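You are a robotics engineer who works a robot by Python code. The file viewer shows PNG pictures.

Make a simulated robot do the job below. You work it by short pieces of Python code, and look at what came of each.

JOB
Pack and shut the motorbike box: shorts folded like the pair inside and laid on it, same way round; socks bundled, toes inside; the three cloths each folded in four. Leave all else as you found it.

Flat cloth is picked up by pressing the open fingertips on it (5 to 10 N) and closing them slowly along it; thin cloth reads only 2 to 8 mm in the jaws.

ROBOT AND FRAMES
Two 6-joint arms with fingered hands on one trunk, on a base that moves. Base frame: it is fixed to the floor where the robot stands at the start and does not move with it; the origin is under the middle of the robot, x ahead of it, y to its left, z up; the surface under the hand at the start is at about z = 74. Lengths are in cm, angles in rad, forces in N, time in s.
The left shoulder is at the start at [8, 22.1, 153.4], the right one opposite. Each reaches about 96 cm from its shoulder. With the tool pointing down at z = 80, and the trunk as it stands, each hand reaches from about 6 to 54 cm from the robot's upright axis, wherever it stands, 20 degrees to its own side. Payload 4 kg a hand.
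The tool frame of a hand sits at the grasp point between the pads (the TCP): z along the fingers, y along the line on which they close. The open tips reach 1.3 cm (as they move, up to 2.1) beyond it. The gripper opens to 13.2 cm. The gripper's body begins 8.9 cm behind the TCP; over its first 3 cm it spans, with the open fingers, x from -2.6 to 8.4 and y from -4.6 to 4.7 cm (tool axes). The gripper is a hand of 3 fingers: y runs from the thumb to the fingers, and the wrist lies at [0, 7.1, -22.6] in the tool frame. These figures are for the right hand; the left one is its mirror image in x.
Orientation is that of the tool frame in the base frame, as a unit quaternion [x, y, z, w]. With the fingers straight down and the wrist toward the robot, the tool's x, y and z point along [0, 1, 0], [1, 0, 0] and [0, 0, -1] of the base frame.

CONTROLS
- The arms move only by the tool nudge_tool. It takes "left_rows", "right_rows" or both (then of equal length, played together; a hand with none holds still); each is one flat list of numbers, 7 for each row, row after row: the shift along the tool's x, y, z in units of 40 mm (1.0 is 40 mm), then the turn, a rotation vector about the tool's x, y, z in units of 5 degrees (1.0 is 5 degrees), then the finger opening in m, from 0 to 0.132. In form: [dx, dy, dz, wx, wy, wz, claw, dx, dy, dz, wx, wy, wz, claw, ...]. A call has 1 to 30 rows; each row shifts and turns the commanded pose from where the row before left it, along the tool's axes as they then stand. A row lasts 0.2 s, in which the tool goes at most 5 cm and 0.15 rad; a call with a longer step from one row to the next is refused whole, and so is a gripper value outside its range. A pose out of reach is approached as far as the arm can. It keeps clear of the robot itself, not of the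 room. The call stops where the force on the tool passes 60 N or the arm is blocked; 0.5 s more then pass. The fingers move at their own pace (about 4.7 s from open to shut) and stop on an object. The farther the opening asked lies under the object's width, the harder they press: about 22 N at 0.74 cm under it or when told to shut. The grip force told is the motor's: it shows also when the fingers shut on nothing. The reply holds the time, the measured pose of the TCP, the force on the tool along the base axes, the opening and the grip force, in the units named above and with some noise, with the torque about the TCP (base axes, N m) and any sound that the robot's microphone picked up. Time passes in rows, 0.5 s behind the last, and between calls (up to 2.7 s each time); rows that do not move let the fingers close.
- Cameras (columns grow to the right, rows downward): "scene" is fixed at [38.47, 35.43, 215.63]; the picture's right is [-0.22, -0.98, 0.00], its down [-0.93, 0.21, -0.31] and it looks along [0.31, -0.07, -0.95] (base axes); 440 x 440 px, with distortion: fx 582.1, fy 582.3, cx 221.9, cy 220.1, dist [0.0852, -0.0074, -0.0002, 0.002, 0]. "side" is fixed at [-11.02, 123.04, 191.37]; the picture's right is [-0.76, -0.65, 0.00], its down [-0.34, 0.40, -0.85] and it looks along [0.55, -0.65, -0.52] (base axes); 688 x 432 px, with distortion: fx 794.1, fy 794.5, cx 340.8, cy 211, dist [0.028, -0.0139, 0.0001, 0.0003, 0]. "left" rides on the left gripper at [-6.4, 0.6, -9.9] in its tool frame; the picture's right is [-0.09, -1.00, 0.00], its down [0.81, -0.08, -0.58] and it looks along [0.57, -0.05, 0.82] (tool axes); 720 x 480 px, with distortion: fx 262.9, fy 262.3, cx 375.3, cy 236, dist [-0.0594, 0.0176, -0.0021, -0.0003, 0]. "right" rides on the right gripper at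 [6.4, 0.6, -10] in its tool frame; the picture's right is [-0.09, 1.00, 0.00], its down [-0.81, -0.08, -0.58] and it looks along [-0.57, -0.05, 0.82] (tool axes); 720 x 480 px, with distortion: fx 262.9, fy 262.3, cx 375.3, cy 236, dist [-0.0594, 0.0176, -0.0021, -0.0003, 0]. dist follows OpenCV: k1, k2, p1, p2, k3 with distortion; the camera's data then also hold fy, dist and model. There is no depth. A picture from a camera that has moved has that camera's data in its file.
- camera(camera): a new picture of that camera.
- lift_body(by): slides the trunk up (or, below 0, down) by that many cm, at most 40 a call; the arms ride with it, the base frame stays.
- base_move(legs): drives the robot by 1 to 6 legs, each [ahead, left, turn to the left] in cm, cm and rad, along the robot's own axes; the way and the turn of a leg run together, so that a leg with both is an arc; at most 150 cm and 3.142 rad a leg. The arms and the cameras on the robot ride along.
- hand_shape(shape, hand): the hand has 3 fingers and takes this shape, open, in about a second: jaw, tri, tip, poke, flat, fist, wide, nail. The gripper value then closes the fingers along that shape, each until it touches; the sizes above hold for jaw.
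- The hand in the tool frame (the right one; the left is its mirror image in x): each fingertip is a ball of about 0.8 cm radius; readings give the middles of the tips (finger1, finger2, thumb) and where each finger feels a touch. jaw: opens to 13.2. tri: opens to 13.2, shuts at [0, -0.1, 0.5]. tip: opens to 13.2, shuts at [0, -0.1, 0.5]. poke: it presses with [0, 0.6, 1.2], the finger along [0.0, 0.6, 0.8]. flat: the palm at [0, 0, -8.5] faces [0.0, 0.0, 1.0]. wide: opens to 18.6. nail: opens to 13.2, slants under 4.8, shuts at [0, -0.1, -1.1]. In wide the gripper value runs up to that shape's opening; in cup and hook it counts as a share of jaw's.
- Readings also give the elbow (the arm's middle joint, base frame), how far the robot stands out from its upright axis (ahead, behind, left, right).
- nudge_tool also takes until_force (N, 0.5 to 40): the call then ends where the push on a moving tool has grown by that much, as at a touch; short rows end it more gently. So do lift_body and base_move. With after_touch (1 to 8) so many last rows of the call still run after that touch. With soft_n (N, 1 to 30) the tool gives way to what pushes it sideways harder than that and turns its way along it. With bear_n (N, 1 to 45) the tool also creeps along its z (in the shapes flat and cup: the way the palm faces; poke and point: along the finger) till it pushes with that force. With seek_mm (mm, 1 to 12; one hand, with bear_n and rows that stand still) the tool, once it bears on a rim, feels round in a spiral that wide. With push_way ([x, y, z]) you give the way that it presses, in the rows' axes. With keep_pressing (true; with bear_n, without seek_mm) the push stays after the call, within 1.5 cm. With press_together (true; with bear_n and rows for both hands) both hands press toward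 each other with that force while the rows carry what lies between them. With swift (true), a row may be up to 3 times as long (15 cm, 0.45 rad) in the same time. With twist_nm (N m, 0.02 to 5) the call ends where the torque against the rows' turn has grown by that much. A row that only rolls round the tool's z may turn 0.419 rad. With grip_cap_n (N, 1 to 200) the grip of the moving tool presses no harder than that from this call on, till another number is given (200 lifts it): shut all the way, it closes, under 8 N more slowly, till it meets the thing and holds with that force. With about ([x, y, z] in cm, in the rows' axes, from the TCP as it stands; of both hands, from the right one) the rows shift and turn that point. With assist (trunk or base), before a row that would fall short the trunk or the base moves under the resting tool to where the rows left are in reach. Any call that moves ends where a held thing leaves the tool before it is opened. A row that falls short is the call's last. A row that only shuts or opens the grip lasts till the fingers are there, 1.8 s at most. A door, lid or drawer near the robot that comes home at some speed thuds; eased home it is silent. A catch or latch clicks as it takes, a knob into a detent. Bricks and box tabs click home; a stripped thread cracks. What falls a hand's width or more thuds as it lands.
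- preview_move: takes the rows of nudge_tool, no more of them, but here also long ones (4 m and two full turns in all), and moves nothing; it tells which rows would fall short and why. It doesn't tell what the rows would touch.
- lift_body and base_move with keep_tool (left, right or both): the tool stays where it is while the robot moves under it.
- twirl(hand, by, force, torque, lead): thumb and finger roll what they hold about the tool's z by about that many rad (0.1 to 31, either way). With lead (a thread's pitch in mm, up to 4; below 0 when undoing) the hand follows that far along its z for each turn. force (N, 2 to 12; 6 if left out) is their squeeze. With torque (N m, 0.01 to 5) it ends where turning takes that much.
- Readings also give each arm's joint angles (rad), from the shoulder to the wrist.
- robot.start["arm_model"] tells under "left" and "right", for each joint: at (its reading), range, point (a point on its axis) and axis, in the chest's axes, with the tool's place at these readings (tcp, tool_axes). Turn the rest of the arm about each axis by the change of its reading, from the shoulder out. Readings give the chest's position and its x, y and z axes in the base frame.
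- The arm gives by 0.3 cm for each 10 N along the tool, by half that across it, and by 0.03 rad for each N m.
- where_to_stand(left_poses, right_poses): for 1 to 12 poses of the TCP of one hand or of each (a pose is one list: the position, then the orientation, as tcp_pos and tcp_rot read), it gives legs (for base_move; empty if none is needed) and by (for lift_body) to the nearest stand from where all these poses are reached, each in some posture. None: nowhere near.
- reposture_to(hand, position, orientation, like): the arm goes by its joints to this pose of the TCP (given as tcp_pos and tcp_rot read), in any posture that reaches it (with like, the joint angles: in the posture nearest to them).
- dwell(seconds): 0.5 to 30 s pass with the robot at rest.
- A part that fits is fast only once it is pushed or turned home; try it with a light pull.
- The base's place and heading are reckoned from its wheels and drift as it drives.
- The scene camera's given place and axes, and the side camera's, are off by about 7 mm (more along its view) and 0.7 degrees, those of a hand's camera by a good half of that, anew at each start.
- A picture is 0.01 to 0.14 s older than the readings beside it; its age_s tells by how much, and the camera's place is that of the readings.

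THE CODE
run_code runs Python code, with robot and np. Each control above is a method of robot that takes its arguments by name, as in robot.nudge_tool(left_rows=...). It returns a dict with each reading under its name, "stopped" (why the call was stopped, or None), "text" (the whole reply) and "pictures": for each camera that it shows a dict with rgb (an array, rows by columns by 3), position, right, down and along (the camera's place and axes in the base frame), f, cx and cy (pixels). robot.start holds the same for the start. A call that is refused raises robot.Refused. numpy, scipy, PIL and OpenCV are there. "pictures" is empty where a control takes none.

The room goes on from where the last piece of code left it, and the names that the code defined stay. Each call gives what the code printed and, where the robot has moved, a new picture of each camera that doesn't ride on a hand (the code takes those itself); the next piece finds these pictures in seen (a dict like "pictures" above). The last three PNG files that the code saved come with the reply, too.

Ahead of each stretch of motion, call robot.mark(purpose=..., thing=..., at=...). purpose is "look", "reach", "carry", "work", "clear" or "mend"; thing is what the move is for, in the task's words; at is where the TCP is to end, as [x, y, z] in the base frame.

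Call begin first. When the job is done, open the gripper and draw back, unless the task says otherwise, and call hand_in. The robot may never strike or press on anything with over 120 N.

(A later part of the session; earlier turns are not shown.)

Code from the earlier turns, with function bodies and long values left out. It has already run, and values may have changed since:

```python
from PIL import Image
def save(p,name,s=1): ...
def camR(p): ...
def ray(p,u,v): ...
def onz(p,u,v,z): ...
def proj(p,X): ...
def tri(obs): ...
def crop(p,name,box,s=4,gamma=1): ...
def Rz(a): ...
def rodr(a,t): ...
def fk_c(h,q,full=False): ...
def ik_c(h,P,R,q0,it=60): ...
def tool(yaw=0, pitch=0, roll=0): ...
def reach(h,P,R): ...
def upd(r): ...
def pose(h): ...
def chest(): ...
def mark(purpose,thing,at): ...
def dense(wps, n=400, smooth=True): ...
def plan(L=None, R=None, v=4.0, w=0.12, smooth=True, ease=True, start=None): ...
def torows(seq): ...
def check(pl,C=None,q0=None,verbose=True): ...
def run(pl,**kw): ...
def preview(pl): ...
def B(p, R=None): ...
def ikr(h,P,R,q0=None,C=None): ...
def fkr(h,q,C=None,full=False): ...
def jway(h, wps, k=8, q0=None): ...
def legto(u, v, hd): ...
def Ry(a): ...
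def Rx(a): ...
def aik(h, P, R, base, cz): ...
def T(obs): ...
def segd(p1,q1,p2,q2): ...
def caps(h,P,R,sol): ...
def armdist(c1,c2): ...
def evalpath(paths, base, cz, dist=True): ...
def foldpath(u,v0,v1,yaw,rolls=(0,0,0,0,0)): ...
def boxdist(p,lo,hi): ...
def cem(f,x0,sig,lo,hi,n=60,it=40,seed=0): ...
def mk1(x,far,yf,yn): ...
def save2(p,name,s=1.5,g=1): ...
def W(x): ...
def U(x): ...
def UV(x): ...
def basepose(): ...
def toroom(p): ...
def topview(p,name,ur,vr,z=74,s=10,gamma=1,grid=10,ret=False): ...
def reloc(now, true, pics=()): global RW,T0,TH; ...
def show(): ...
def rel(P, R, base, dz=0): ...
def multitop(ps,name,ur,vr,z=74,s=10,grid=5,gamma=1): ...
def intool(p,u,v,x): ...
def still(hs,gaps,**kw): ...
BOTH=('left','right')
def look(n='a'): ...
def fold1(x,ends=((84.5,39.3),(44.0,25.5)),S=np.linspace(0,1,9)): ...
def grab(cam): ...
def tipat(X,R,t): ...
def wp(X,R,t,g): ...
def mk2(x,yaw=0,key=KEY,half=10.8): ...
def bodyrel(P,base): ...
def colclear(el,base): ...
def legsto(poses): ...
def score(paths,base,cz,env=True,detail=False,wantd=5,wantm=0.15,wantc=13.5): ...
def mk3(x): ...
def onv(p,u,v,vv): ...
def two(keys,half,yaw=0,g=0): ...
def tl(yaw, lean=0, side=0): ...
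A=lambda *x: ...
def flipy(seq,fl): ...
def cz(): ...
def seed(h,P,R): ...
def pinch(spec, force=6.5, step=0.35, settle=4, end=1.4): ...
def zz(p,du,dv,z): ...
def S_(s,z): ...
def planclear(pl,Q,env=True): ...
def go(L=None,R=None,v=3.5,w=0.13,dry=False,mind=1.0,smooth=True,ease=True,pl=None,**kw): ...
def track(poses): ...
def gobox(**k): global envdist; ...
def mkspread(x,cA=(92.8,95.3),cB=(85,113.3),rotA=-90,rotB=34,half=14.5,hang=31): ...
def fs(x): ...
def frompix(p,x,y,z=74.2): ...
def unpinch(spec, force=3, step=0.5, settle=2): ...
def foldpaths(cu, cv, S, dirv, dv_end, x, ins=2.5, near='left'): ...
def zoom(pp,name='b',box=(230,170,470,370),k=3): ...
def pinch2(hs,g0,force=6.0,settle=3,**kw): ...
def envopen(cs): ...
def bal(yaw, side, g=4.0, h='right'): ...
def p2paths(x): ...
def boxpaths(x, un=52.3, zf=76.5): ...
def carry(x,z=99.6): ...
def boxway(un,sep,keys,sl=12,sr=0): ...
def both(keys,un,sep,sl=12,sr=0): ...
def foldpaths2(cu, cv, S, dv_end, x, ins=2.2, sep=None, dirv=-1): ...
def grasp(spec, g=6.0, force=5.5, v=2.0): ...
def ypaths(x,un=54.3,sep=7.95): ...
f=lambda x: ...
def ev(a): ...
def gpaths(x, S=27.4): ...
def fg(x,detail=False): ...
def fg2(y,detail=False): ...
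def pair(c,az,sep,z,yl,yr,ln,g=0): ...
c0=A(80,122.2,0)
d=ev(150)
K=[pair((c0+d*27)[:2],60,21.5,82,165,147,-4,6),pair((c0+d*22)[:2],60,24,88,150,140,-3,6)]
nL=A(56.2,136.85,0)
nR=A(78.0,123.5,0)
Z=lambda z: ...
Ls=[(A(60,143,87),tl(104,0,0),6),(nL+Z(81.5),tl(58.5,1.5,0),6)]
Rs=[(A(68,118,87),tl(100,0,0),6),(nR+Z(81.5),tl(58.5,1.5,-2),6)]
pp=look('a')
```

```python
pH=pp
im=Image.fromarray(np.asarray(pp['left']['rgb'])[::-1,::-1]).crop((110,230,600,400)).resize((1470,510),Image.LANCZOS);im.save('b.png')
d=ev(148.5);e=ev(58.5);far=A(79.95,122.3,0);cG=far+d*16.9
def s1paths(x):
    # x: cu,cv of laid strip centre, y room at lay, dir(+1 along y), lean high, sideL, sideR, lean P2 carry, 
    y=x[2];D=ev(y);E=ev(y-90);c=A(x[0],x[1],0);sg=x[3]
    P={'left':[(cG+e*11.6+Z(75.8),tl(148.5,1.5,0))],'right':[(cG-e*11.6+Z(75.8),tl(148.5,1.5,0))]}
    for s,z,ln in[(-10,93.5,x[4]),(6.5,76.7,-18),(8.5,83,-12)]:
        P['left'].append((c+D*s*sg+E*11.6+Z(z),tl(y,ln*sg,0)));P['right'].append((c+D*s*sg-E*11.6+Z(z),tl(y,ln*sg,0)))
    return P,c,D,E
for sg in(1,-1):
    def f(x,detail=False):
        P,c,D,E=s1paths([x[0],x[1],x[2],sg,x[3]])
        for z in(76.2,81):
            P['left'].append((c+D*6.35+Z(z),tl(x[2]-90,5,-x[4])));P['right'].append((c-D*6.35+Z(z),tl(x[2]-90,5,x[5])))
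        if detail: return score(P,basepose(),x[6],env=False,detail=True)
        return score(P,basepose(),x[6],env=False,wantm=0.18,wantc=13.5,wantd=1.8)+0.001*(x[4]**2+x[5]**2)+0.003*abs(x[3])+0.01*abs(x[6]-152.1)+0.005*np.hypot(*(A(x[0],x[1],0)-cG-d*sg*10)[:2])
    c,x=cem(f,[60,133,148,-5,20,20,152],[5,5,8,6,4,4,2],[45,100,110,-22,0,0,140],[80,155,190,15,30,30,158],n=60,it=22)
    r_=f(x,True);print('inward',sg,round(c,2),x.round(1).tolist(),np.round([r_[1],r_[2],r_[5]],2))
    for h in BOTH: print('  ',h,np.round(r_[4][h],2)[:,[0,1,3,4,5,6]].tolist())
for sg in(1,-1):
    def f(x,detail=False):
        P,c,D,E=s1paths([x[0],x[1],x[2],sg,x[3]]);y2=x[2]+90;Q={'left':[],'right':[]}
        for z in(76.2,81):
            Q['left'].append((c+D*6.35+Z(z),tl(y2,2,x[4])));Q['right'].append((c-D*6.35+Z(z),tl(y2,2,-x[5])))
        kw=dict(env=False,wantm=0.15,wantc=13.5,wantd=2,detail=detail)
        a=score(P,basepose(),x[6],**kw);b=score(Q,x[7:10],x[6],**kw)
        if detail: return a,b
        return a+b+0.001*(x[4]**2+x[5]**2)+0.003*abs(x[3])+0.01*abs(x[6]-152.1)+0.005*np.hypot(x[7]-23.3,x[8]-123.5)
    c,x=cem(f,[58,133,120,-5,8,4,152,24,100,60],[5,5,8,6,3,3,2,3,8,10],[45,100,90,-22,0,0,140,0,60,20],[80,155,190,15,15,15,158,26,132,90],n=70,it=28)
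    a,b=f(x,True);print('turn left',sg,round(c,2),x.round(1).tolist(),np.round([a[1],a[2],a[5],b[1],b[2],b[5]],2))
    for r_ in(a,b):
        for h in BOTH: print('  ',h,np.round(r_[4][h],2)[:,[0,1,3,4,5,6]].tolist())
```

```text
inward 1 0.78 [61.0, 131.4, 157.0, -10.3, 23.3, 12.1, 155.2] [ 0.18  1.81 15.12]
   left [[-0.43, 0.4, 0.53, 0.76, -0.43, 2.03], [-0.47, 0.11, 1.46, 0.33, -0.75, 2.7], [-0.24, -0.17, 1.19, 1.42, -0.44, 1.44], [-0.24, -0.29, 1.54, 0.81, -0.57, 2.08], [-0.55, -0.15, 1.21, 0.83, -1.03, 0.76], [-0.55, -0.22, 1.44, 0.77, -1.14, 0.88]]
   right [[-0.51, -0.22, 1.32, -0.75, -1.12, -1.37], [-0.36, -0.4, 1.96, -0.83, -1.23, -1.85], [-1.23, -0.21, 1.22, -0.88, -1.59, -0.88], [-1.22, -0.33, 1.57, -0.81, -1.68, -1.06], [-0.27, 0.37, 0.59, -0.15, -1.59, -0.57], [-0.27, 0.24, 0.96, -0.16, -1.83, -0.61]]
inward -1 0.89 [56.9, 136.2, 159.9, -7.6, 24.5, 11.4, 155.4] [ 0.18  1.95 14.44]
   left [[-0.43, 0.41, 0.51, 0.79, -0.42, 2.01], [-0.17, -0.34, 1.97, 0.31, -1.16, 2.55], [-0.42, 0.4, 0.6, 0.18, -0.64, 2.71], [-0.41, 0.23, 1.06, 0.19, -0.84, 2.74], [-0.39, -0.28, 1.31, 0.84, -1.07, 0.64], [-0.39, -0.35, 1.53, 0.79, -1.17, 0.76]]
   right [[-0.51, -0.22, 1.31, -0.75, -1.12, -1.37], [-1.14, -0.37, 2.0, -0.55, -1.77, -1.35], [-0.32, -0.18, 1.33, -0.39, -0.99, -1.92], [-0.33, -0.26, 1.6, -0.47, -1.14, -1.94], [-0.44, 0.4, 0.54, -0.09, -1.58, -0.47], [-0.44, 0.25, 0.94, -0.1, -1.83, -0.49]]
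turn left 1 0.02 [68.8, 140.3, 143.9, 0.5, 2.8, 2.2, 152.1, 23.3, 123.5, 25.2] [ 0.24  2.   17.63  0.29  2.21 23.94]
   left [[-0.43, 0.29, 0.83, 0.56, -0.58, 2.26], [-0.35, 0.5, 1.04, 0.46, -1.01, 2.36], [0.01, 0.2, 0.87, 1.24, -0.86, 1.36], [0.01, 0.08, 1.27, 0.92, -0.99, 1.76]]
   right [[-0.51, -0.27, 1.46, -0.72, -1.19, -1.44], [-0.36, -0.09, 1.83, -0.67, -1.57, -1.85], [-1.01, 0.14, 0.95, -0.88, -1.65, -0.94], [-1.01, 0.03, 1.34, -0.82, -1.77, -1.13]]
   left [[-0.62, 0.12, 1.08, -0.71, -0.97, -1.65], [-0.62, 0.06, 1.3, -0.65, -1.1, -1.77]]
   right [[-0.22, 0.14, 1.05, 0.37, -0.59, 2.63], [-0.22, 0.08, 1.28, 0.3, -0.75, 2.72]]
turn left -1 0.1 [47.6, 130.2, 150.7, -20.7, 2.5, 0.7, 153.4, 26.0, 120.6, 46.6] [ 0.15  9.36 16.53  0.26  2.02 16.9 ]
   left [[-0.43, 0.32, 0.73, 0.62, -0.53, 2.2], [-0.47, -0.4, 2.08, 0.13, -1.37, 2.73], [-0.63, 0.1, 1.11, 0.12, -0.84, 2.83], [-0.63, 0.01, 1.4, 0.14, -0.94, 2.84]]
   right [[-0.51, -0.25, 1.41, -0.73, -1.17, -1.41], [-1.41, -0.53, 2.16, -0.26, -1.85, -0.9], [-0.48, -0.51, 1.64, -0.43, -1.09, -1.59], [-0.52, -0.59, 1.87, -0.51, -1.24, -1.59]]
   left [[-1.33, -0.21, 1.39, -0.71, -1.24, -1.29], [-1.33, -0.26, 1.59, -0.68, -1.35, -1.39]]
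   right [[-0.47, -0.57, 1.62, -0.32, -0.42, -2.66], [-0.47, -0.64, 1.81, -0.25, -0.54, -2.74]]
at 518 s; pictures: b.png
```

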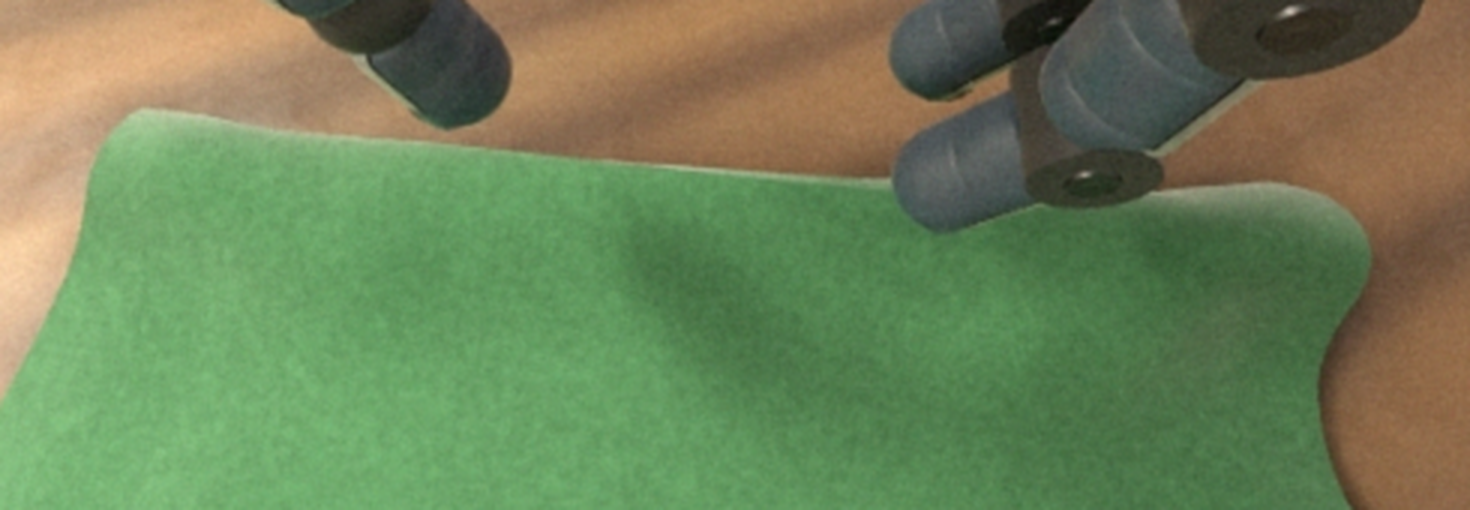

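```python
def fam(Q):
    return sum(5*max(0,-q[6]) for q in Q.get('left',[]))+sum(5*max(0,q[6]) for q in Q.get('right',[]))
def s3(x,sg,detail=False,move=False):
    # x: cu,cv,y line,lean high,twistL,twistR,sideL,sideR,cz, base u,v,h
    y=x[2];D=ev(y);E=ev(y-90);c=A(x[0],x[1],0)
    P={'left':[(cG+e*11.6+Z(75.8),tl(148.5,1.5,0))],'right':[(cG-e*11.6+Z(75.8),tl(148.5,1.5,0))]}
    for s,z,ln in[(-10,93.5,x[3]),(6.5,76.7,-16),(8.5,83,-12)]:
        P['left'].append((c+D*s*sg+E*11.6+Z(z),tl(y-x[4],ln*sg,0)));P['right'].append((c+D*s*sg-E*11.6+Z(z),tl(y-x[5],ln*sg,0)))
    Q={'left':[],'right':[]}
    for z in(76.2,81):
        Q['left'].append((c-D*6.35+Z(z),tl(y-90,2,x[6])));Q['right'].append((c+D*6.35+Z(z),tl(y-90,2,-x[7])))
    kw=dict(env=False,wantm=0.13,wantc=13.5,wantd=2,detail=True);b2=x[9:12] if move else basepose()
    a=score(P,basepose(),x[8],**kw);b=score(Q,b2,x[8],**kw)
    if detail: return a,b
    return a[0]+b[0]+fam(a[4])+fam(b[4])+0.001*(x[4:8]**2).sum()+0.003*abs(x[3])+0.01*abs(x[8]-152.1)+0.005*np.hypot(b2[0]-23.3,b2[1]-123.5)+0.003*abs(b2[2]-21)
for move in(False,True):
  for sg in(1,-1):
    c,x=cem(lambda x:s3(x,sg,False,move),[62,135,185,-5,12,0,6,4,152,23,126,0],[5,6,8,6,5,3,3,3,2,2,4,10],[45,100,150,-22,0,-20,0,0,142,0,100,-40],[80,155,215,15,25,20,15,15,158,26,132,30],n=70,it=28)
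    a,b=s3(x,sg,True,move);print(move,sg,round(c,2),x.round(1).tolist(),np.round([a[1],a[2],a[5],b[1],b[2],b[5]],2))
    for r_ in(a,b):
        for h in BOTH: print('  ',h,np.round(r_[4][h],2)[:,[0,1,3,4,5,6]].tolist())
```

```text
False 1 1.25 [57.5, 135.3, 193.9, 1.8, 22.9, 2.2, 11.2, 14.8, 155.5, 20.3, 124.0, -11.4] [ 0.15  9.87 15.07  0.14  1.16 20.6 ]
   left [[-0.43, 0.42, 0.49, 0.8, -0.42, 1.99], [-0.28, -0.07, 1.71, 0.17, -1.0, 2.86], [-0.36, -0.44, 1.39, 1.76, -0.14, 1.29], [-0.42, -0.57, 1.71, 0.35, -0.25, 2.74]]
   right [[-0.51, -0.22, 1.31, -0.76, -1.12, -1.36], [-0.29, -0.17, 1.81, -0.31, -1.05, -2.62], [-1.01, -0.41, 1.37, -1.23, -0.95, -1.2], [-1.04, -0.53, 1.69, -1.02, -1.04, -1.44]]
   left [[-0.44, 0.45, 0.44, 0.84, -1.02, 1.45], [-0.44, 0.27, 0.9, 0.74, -1.22, 1.68]]
   right [[-1.03, 0.02, 1.06, -0.44, -1.64, -0.22], [-1.03, -0.06, 1.3, -0.45, -1.79, -0.29]]
False -1 1.64 [57.5, 139.3, 188.9, -17.3, 19.0, 0.3, 9.6, 15.0, 155.5, 18.4, 125.8, -3.6] [ 0.14  9.88 14.39  0.16 -0.19 22.04]
   left [[-0.43, 0.42, 0.49, 0.8, -0.42, 1.99], [-0.27, -0.4, 2.02, 0.11, -1.24, 2.86], [-0.24, 0.18, 0.93, 0.18, -0.71, 2.73], [-0.23, 0.09, 1.24, 0.19, -0.88, 2.74]]
   right [[-0.51, -0.22, 1.3, -0.76, -1.12, -1.36], [-0.71, -0.4, 2.02, -0.32, -1.39, -2.2], [-0.34, 0.05, 1.09, -0.3, -0.81, -2.41], [-0.34, -0.02, 1.37, -0.31, -0.95, -2.46]]
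   left [[-0.37, 0.44, 0.46, 0.79, -1.09, 1.35], [-0.37, 0.27, 0.91, 0.71, -1.3, 1.55]]
   right [[-1.05, 0.18, 0.85, -0.39, -1.63, -0.12], [-1.05, 0.09, 1.14, -0.4, -1.81, -0.19]]
True 1 0.74 [56.5, 131.2, 181.3, -4.9, 16.3, -1.5, 11.2, 14.9, 155.2, 25.3, 132.0, 9.2] [ 0.14  9.8  14.03  0.17  2.04 20.49]
   left [[-0.43, 0.4, 0.53, 0.76, -0.44, 2.03], [-0.41, -0.09, 1.72, 0.2, -0.87, 2.86], [-0.43, -0.42, 1.38, 1.56, -0.16, 1.47], [-0.47, -0.54, 1.7, 0.46, -0.29, 2.6]]
   right [[-0.51, -0.22, 1.32, -0.75, -1.12, -1.37], [-0.24, -0.39, 1.97, -0.48, -0.94, -2.43], [-1.3, -0.45, 1.4, -1.05, -1.27, -1.02], [-1.34, -0.56, 1.71, -0.93, -1.38, -1.19]]
   left [[-0.6, 0.3, 0.7, 0.82, -1.01, 1.64], [-0.6, 0.19, 1.03, 0.74, -1.16, 1.82]]
   right [[-1.12, -0.16, 1.26, -0.39, -1.69, -0.14], [-1.12, -0.23, 1.48, -0.4, -1.83, -0.2]]
True -1 0.75 [58.0, 133.3, 181.6, 9.0, 15.7, 2.8, 11.9, 15.0, 155.7, 24.9, 131.6, 11.8] [ 0.14  9.93 15.59  0.14  2.03 20.39]
   left [[-0.43, 0.43, 0.46, 0.83, -0.4, 1.96], [-0.35, -0.62, 2.07, 0.33, -0.64, 2.7], [-0.41, 0.25, 0.82, 0.13, -0.67, 2.85], [-0.4, 0.15, 1.16, 0.13, -0.84, 2.86]]
   right [[-0.51, -0.21, 1.3, -0.76, -1.11, -1.36], [-1.24, -0.59, 2.06, -0.85, -1.54, -1.46], [-0.19, -0.08, 1.23, -0.31, -0.82, -2.39], [-0.19, -0.15, 1.49, -0.32, -0.96, -2.44]]
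   left [[-0.56, 0.44, 0.44, 0.86, -0.99, 1.5], [-0.56, 0.27, 0.9, 0.75, -1.18, 1.73]]
   right [[-1.06, -0.1, 1.17, -0.4, -1.67, -0.15], [-1.06, -0.17, 1.4, -0.41, -1.82, -0.21]]
at 518 s; pictures: none, as the robot has not moved
```

```python
def s4(x,sg):
    a,b=s3(x,sg,True,True)
    return a[0]+b[0]+fam(a[4])+fam(b[4])+0.0008*(x[4:6]**2).sum()+0.003*(x[6:8]**2).sum()+0.003*abs(x[3])+0.03*abs(x[8]-152.1)+0.002*np.hypot(x[9]-23.3,x[10]-123.5)
for sg in(1,-1):
    c,x=cem(lambda x:s4(x,sg),[60,122,178,-5,15,0,6,4,152,23,129,-25],[4,6,6,6,4,3,3,3,1,2,3,10],[45,100,150,-22,0,-20,0,0,142,0,100,-60],[80,155,215,15,25,20,15,15,158,25,131,30],n=80,it=30)
    a,b=s3(x,sg,True,True);print(sg,round(c,2),x.round(1).tolist(),np.round([a[1],a[2],a[5],b[1],b[2],b[5]],2))
    for r_ in(a,b):
        for h in BOTH: print('  ',h,np.round(r_[4][h],2)[:,[0,1,3,4,5,6]].tolist())
```

```text
1 1.31 [59.4, 129.3, 184.6, -2.1, 21.4, 3.7, 7.9, 13.2, 155.7, 24.5, 131.0, 8.6] [ 0.13  9.93 14.89  0.21  1.79 20.17]
   left [[-0.43, 0.44, 0.45, 0.84, -0.4, 1.95], [-0.45, 0.0, 1.61, 0.18, -0.91, 2.87], [-0.54, -0.35, 1.32, 1.54, -0.1, 1.53], [-0.58, -0.47, 1.65, 0.23, -0.28, 2.87]]
   right [[-0.51, -0.21, 1.29, -0.76, -1.11, -1.36], [-0.12, -0.29, 1.9, -0.38, -0.96, -2.56], [-0.99, -0.47, 1.39, -1.18, -1.06, -1.1], [-1.04, -0.6, 1.71, -1.01, -1.16, -1.3]]
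   left [[-0.57, 0.41, 0.51, 0.87, -0.88, 1.57], [-0.57, 0.25, 0.93, 0.74, -1.06, 1.8]]
   right [[-0.96, -0.15, 1.23, -0.48, -1.6, -0.34], [-0.96, -0.22, 1.46, -0.49, -1.74, -0.41]]
-1 1.41 [60.3, 129.1, 181.9, 13.3, 20.6, 1.1, 10.4, 13.9, 155.5, 24.8, 131.0, 5.1] [ 0.13  9.87 18.3   0.16  2.06 20.19]
   left [[-0.43, 0.42, 0.49, 0.8, -0.42, 1.99], [-0.54, -0.59, 2.03, 0.24, -0.54, 2.84], [-0.5, 0.35, 0.67, 0.13, -0.62, 2.86], [-0.49, 0.23, 1.06, 0.13, -0.82, 2.87]]
   right [[-0.51, -0.22, 1.31, -0.76, -1.12, -1.36], [-1.19, -0.71, 2.09, -0.94, -1.43, -1.43], [-0.03, -0.08, 1.24, -0.22, -0.78, -2.63], [-0.03, -0.15, 1.5, -0.22, -0.91, -2.66]]
   left [[-0.52, 0.44, 0.46, 0.87, -0.93, 1.54], [-0.52, 0.27, 0.9, 0.75, -1.12, 1.78]]
   right [[-0.98, -0.11, 1.2, -0.49, -1.61, -0.33], [-0.98, -0.18, 1.42, -0.5, -1.75, -0.4]]
at 518 s; pictures: none, as the robot has not moved
```

```python
gL=A(72.05,140.8,0);gR=A(59.95,121.0,0)
Ls=[(A(62,143,83),tl(103,0,0),6),(gL+Z(80.5),tl(148.5,1.5,0),6)];Rs=[(A(70,118,83),tl(103,0,0),6),(gR+Z(80.5),tl(148.5,1.5,0),6)]
mark('mend','green cloth: middle line parallel to the tucked edge',gL+Z(75.8))
ok=go(L=Ls,R=Rs);show()
pp=look('a');multitop([pp['left'],pp['right']],'b.png',(42,92),(105,156),z=74.6,s=14)
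ims=[Image.fromarray(np.asarray(pp['left']['rgb'])[::-1,::-1]).crop((470,280,690,440)).resize((880,640),Image.LANCZOS),Image.fromarray(np.asarray(pp['right']['rgb'])[::-1,::-1]).crop((60,280,280,440)).resize((880,640),Image.LANCZOS)]
a=np.hstack([np.asarray(i) for i in ims]).astype(float);Image.fromarray((255*(a/255)**0.7).astype(np.uint8)).save('c.png')
```

```text
14 rows {'left': (array([-0.43,  0.22,  0.  ,  1.07,  0.45, -0.73,  2.41]), 0.15), 'right': (array([-0.5 , -0.31,  0.  ,  1.64, -0.7 , -1.29, -1.54]), 0.13)}
(box, column, lowest) {'left': (99.0, 22.7, 80.5), 'right': (83.1, 16.7, 80.5)} arm-arm start 7.3 min after 7.7
t 521.5 stopped None base [ 23.34 123.52  20.93] chest z 152.14
  left [ 72.17 140.79  80.5 ] y [-0.85  0.52  0.02] z [-0.02  0.01 -1.  ] gap 5.95 grip 0.0 F [-0.24  0.48  0.2 ] q [-0.43  0.23  0.    1.06  0.45 -0.72  2.4 ] tips [[-1.17, 3.81, 0.5], [1.17, 3.85, 0.68], [-0.03, -3.87, 0.47]]
  right [ 59.94 121.01  80.44] y [-0.85  0.53  0.02] z [-0.02  0.01 -1.  ] gap 5.95 grip 0.1 F [-0.55 -0.32  0.4 ] q [-0.5  -0.3   0.    1.63 -0.7  -1.29 -1.53] tips [[1.15, 3.77, 0.49], [-1.18, 3.8, 0.52], [-0.05, -3.87, 0.36]]
  > stops so far: 1
at 521 s; pictures: scene, side, a.png, b.png, c.png
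```

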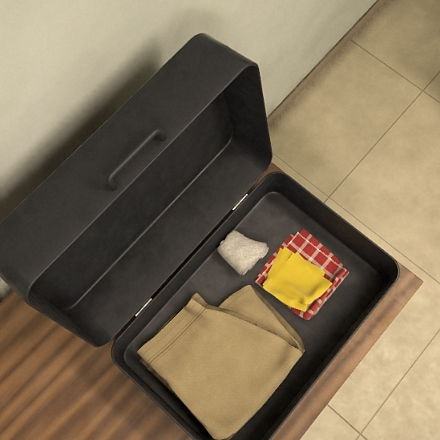

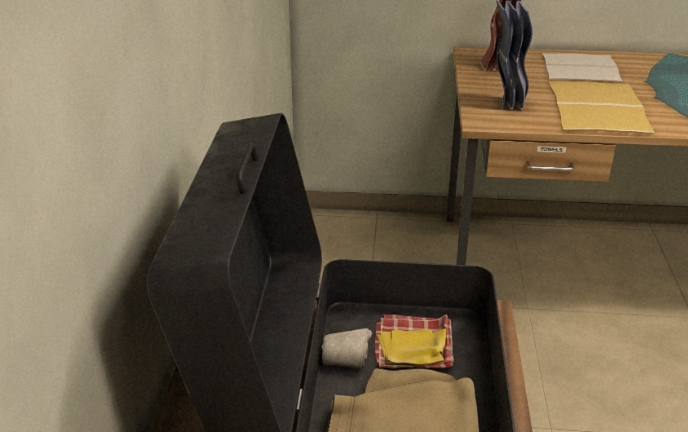

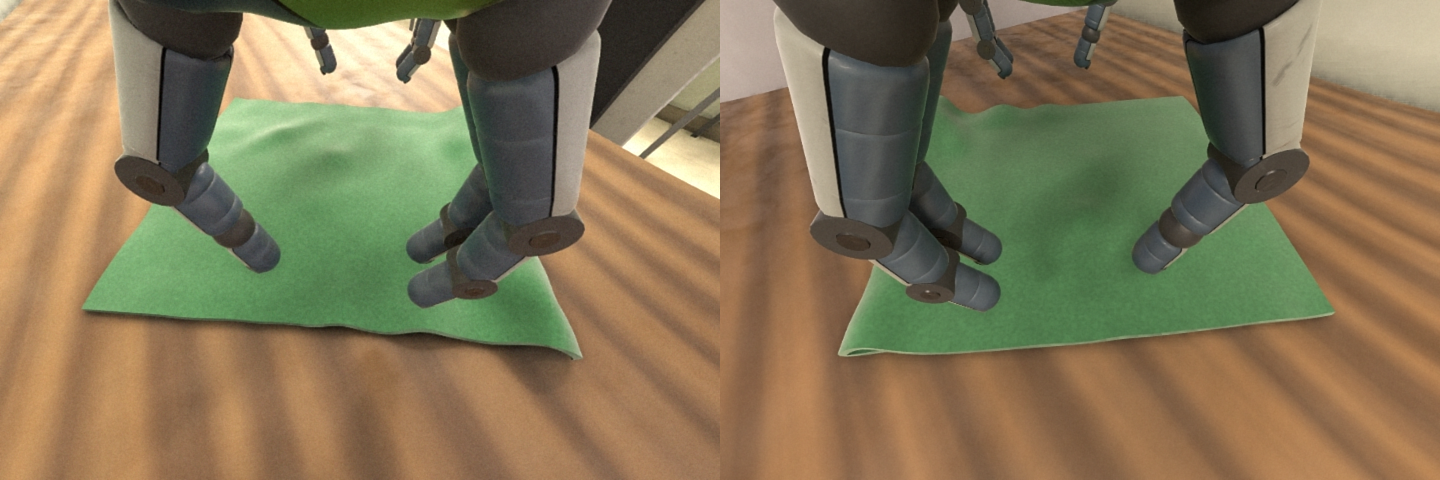

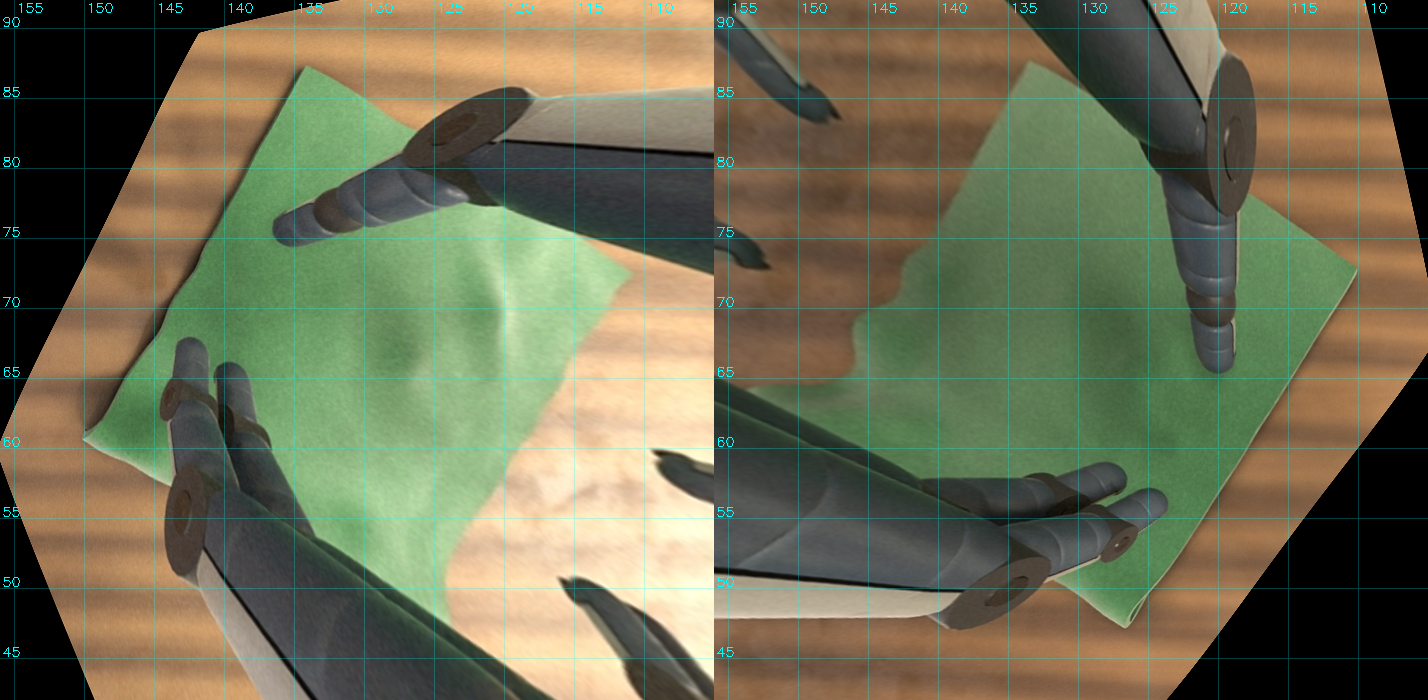

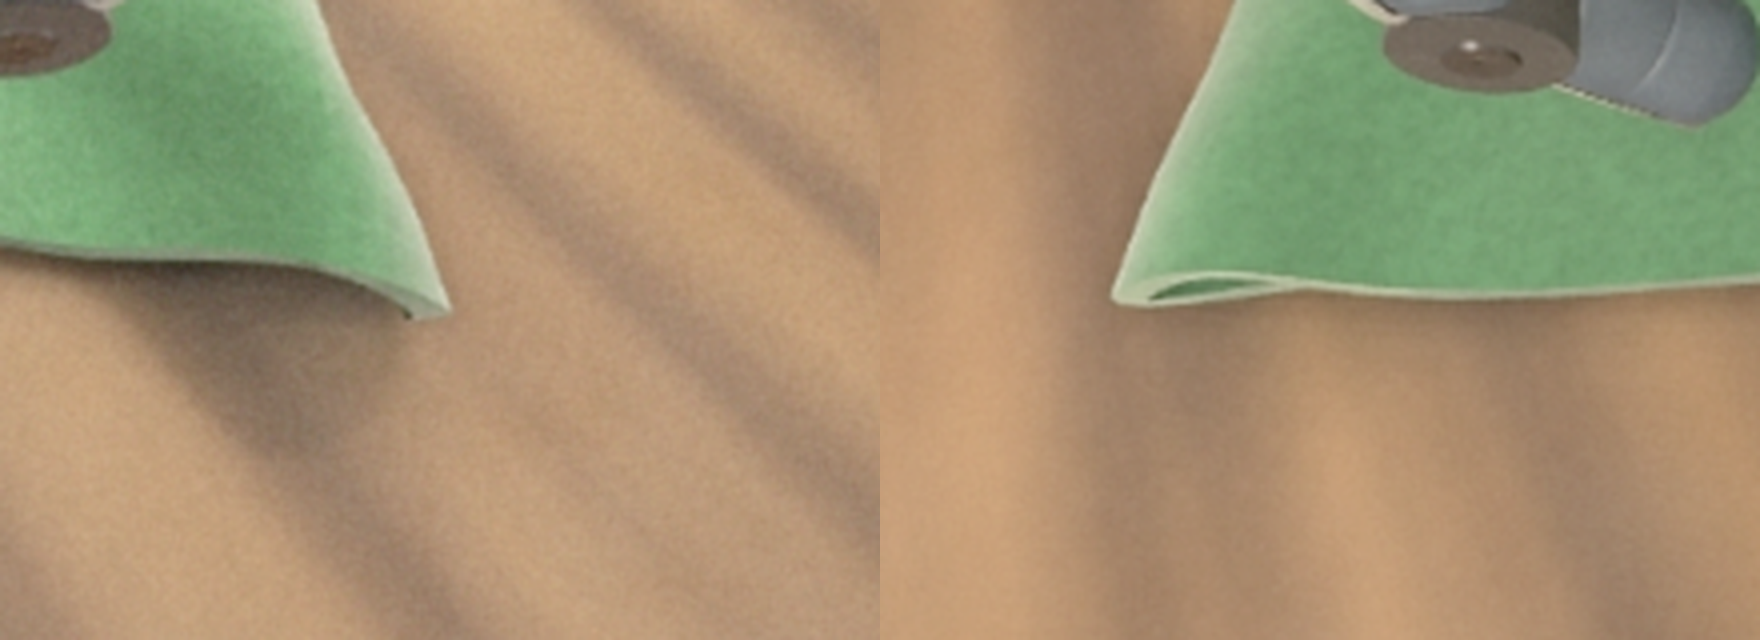

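```python
mark('work','green cloth: pinch the middle line',(71.85,140.8,75.8))
ok=grasp({'left':(A(71.85,140.8,75.9),tl(149,1.5,0)),'right':(A(59.85,120.95,75.9),tl(149,1.5,0))},force=6.0,v=1.6)
pp=look('a');zoom(pp)
```

```text
4 rows {'left': (array([-0.43,  0.3 ,  0.  ,  0.81,  0.56, -0.57,  2.27]), 0.09), 'right': (array([-0.5 , -0.26,  0.  ,  1.46, -0.73, -1.18, -1.46]), 0.06)}
(box, column, lowest) {'left': (99.0, 29.2, 75.9), 'right': (83.1, 16.9, 75.9)} arm-arm start 8.9 min after 9.0
t 522.7 stopped None base [ 23.34 123.52  20.93] chest z 152.15
  left [ 71.81 140.85  75.92] y [-0.85  0.52  0.02] z [-0.02  0.01 -1.  ] gap 5.95 grip 0.1 F [-0.22  0.06  1.  ] q [-0.43  0.3   0.    0.8   0.58 -0.56  2.25] tips [[-1.17, 3.81, 0.5], [1.17, 3.85, 0.68], [-0.03, -3.87, 0.47]]
  right [ 59.84 120.99  75.92] y [-0.86  0.52  0.02] z [-0.02  0.02 -1.  ] gap 5.95 grip 0.0 F [-0.69 -0.32  0.1 ] q [-0.5  -0.26  0.    1.45 -0.73 -1.17 -1.45] tips [[1.15, 3.77, 0.49], [-1.18, 3.8, 0.52], [-0.05, -3.87, 0.36]]
  > stops so far: 1
t 526.9 stopped None base [ 23.34 123.52  20.93] chest z 152.15
  left [ 71.93 140.83  75.68] y [-0.85  0.52  0.02] z [-0.02  0.01 -1.  ] gap 0.12 grip 21.7 F [-1.18  0.78  6.3 ] q [-0.43  0.31  0.    0.77  0.59 -0.55  2.23] tips [[-1.12, 0.41, 0.53], [1.19, 0.61, 0.56], [-0.04, -1.3, 0.42]]
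  right [ 59.86 121.09  75.8 ] y [-0.86  0.52  0.03] z [-0.02  0.02 -1.  ] gap 0.1 grip 22.0 F [-1.44 -0.87  6.2 ] q [-0.5  -0.26  0.    1.44 -0.73 -1.16 -1.44] tips [[1.1, 0.73, 0.5], [-1.19, 0.84, 0.58], [0.06, -1.01, 0.35]]
  > stops so far: 1
at 527 s; pictures: scene, side, a.png, b.png
```

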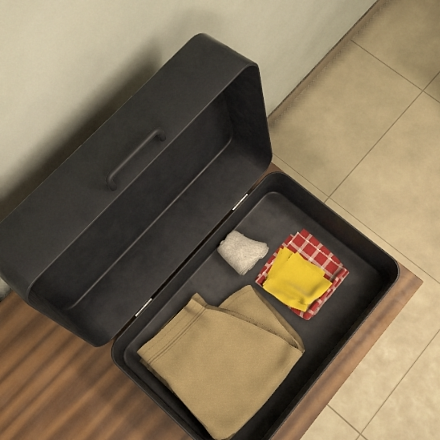

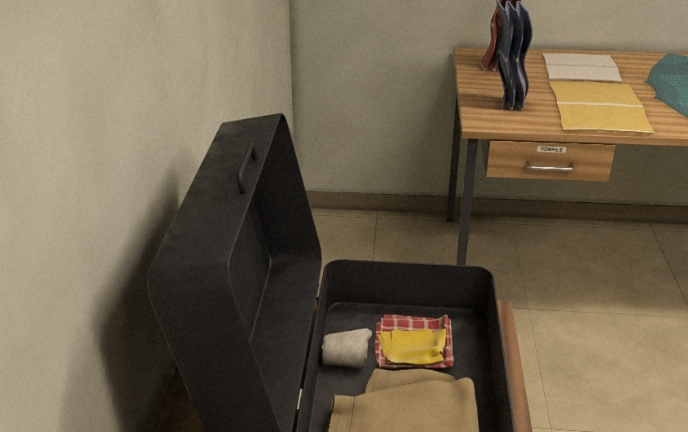

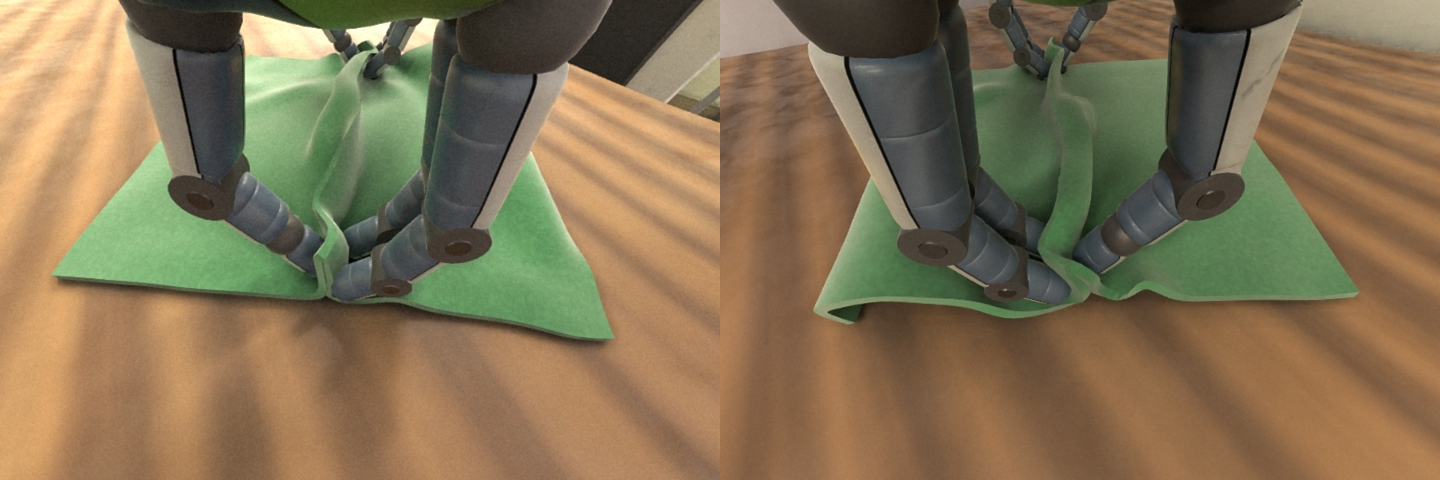

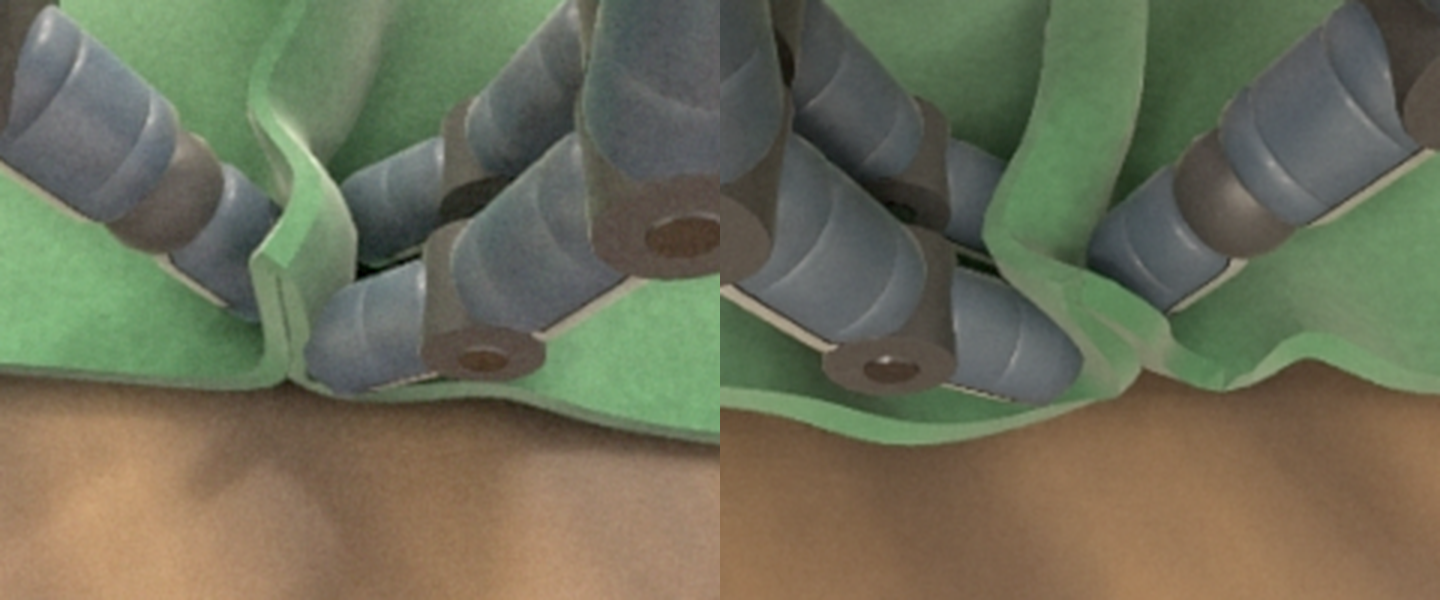

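```python
def s5(x,detail=False):
    # cu,cv,y,twL,twR,lean hi,lean end,cz1 | sideL,sideR,cz2,bu,bv,bh
    y=x[2];D=ev(y);E=ev(y-90);c=A(x[0],x[1],0);P={'left':[],'right':[]}
    for s,z,ln in[(-10.5,93.5,x[5]),(-2,84,(x[5]+x[6])/2),(6.5,76.9,x[6]),(9,79,x[6]),(8.5,84,x[6])]:
        P['left'].append((c+D*s+E*11.5+Z(z),tl(y-x[3],ln,0)));P['right'].append((c+D*s-E*11.5+Z(z),tl(y-x[4],ln,0)))
    Q={'left':[],'right':[]}
    for z in(76.2,82):
        Q['left'].append((c-D*6.3+Z(z),tl(y-90,2,x[8])));Q['right'].append((c+D*6.3+Z(z),tl(y-90,2,-x[9])))
    kw=dict(env=False,wantm=0.12,wantc=13.5,wantd=2.2,detail=True)
    a=score(P,basepose(),x[7],**kw);b=score(Q,x[11:14],x[10],**kw)
    if detail: return a,b
    return a[0]+b[0]+fam(a[4])+fam(b[4])+sum(3*max(0,.3-abs(q[5])) for q in a[4]['left'])+0.0008*(x[3:5]**2).sum()+0.002*(x[8:10]**2).sum()+0.01*abs(x[6]+14)+0.005*abs(x[5]+6)+0.02*abs(x[7]-152.1)+0.02*abs(x[10]-x[7])+0.002*np.hypot(x[11]-23.3,x[12]-123.5)
best=None
for sd in range(2):
    c,x=cem(s5,[62,131,180,18,2,-5,-12,152,8,10,152,24,130,0],[3,5,5,4,3,4,3,2,3,3,2,1,2,10],[45,100,150,0,-20,-22,-22,142,0,0,140,0,100,-60],[80,155,215,24,20,5,-5,158,15,15,158,25,133,30],n=80,it=30,seed=sd)
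    a,b=s5(x,True);print(round(c,2),x.round(1).tolist(),np.round([a[1],a[2],a[5],b[1],b[2],b[5]],2))
    for r_ in(a,b):
        for h in BOTH: print('  ',h,np.round(r_[4][h],2)[:,[0,1,3,4,5,6]].tolist())
    if best is None or c<best[0]: best=(c,x)
```

```text
0.98 [51.6, 130.0, 179.2, 18.1, 3.2, -6.2, -7.5, 152.4, 8.4, 13.3, 157.7, 24.7, 132.8, -2.2] [ 0.17 13.28 15.23  0.2   2.24 20.38]
   left [[-0.45, -0.2, 1.9, 0.22, -0.92, 2.84], [-0.47, -0.39, 1.77, 0.29, -0.59, 2.75], [-0.53, -0.52, 1.61, 0.43, -0.29, 2.62], [-0.57, -0.6, 1.72, 0.32, -0.3, 2.75], [-0.56, -0.66, 1.9, 0.24, -0.43, 2.83]]
   right [[-0.39, -0.51, 2.13, -0.64, -1.09, -2.17], [-0.82, -0.59, 1.88, -0.86, -1.15, -1.57], [-1.45, -0.51, 1.6, -0.78, -1.47, -1.02], [-1.62, -0.52, 1.68, -0.71, -1.62, -0.95], [-1.58, -0.58, 1.87, -0.73, -1.69, -1.06]]
   left [[-0.55, 0.08, 0.92, 0.83, -0.9, 1.7], [-0.55, -0.03, 1.25, 0.73, -1.06, 1.89]]
   right [[-1.29, -0.11, 1.12, -0.36, -1.62, -0.12], [-1.29, -0.2, 1.41, -0.37, -1.8, -0.19]]
0.99 [58.3, 129.5, 179.3, 16.7, 1.3, -6.2, -8.7, 152.4, 9.0, 14.3, 158.0, 24.6, 132.8, -0.1] [ 0.13 13.3  13.53  0.15  2.24 20.36]
   left [[-0.45, -0.02, 1.72, 0.19, -0.92, 2.87], [-0.47, -0.23, 1.64, 0.25, -0.61, 2.8], [-0.51, -0.37, 1.52, 0.38, -0.33, 2.67], [-0.53, -0.46, 1.64, 0.31, -0.35, 2.76], [-0.52, -0.5, 1.82, 0.23, -0.49, 2.84]]
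   right [[-0.17, -0.38, 2.04, -0.48, -1.0, -2.45], [-0.45, -0.51, 1.84, -0.8, -0.88, -1.91], [-0.98, -0.53, 1.6, -0.96, -1.12, -1.3], [-1.18, -0.56, 1.69, -0.9, -1.29, -1.23], [-1.14, -0.62, 1.88, -0.88, -1.35, -1.36]]
   left [[-0.49, 0.39, 0.45, 0.92, -0.86, 1.48], [-0.49, 0.19, 0.98, 0.75, -1.08, 1.78]]
   right [[-1.06, -0.05, 1.05, -0.48, -1.54, -0.25], [-1.06, -0.15, 1.35, -0.48, -1.72, -0.35]]
at 527 s; pictures: none, as the robot has not moved
```

```python
K=[pair((66.3,130.7),58.6,23.1,82,149,149,0),pair((66.3,130.4),62,23.1,90,151,152,-2),pair((66,130.2),75,23.1,93,157,164,-4),pair((66,130),89,23.05,93.3,161,177,-6)]
mark('work','green cloth: first fold',K[-1][0][0])
ok=go(L=[k[0] for k in K],R=[k[1] for k in K],v=2.2,w=0.09);show();pp=look('a');zoom(pp,'b',(240,40,440,460),3)
```

```text
13 rows {'left': (array([-0.43, -0.09,  0.  ,  1.79,  0.24, -0.93,  2.81]), 0.12), 'right': (array([-0.27, -0.42,  0.  ,  2.07, -0.55, -1.05, -2.32]), 0.12)}
(box, column, lowest) {'left': (99.0, 20.3, 75.7), 'right': (81.4, 13.7, 75.8)} arm-arm start 9.4 min after 8.8
t 530.5 stopped None base [ 23.34 123.52  20.93] chest z 152.14
  left [ 66.22 141.53  93.04] y [-0.94  0.32 -0.09] z [ 0.09 -0.03 -1.  ] gap 0.1 grip 22.0 F [ 0.71 -0.1  -0.1 ] q [-0.44 -0.09  0.    1.78  0.23 -0.93  2.82] tips [[-1.19, 0.33, 0.41], [1.28, 0.46, 0.52], [0.06, -1.2, 0.31]]
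  right [ 65.86 118.46  93.15] y [-0.99  0.05 -0.1 ] z [ 0.1  -0.01 -0.99] gap 0.07 grip 22.1 F [-0.93  0.16  0.2 ] q [-0.27 -0.42  0.    2.06 -0.56 -1.03 -2.33] tips [[1.1, 0.73, 0.5], [-1.31, 0.68, 0.52], [0.02, -0.93, 0.28]]
  > stops so far: 1
at 531 s; pictures: scene, side, a.png, b.png
```

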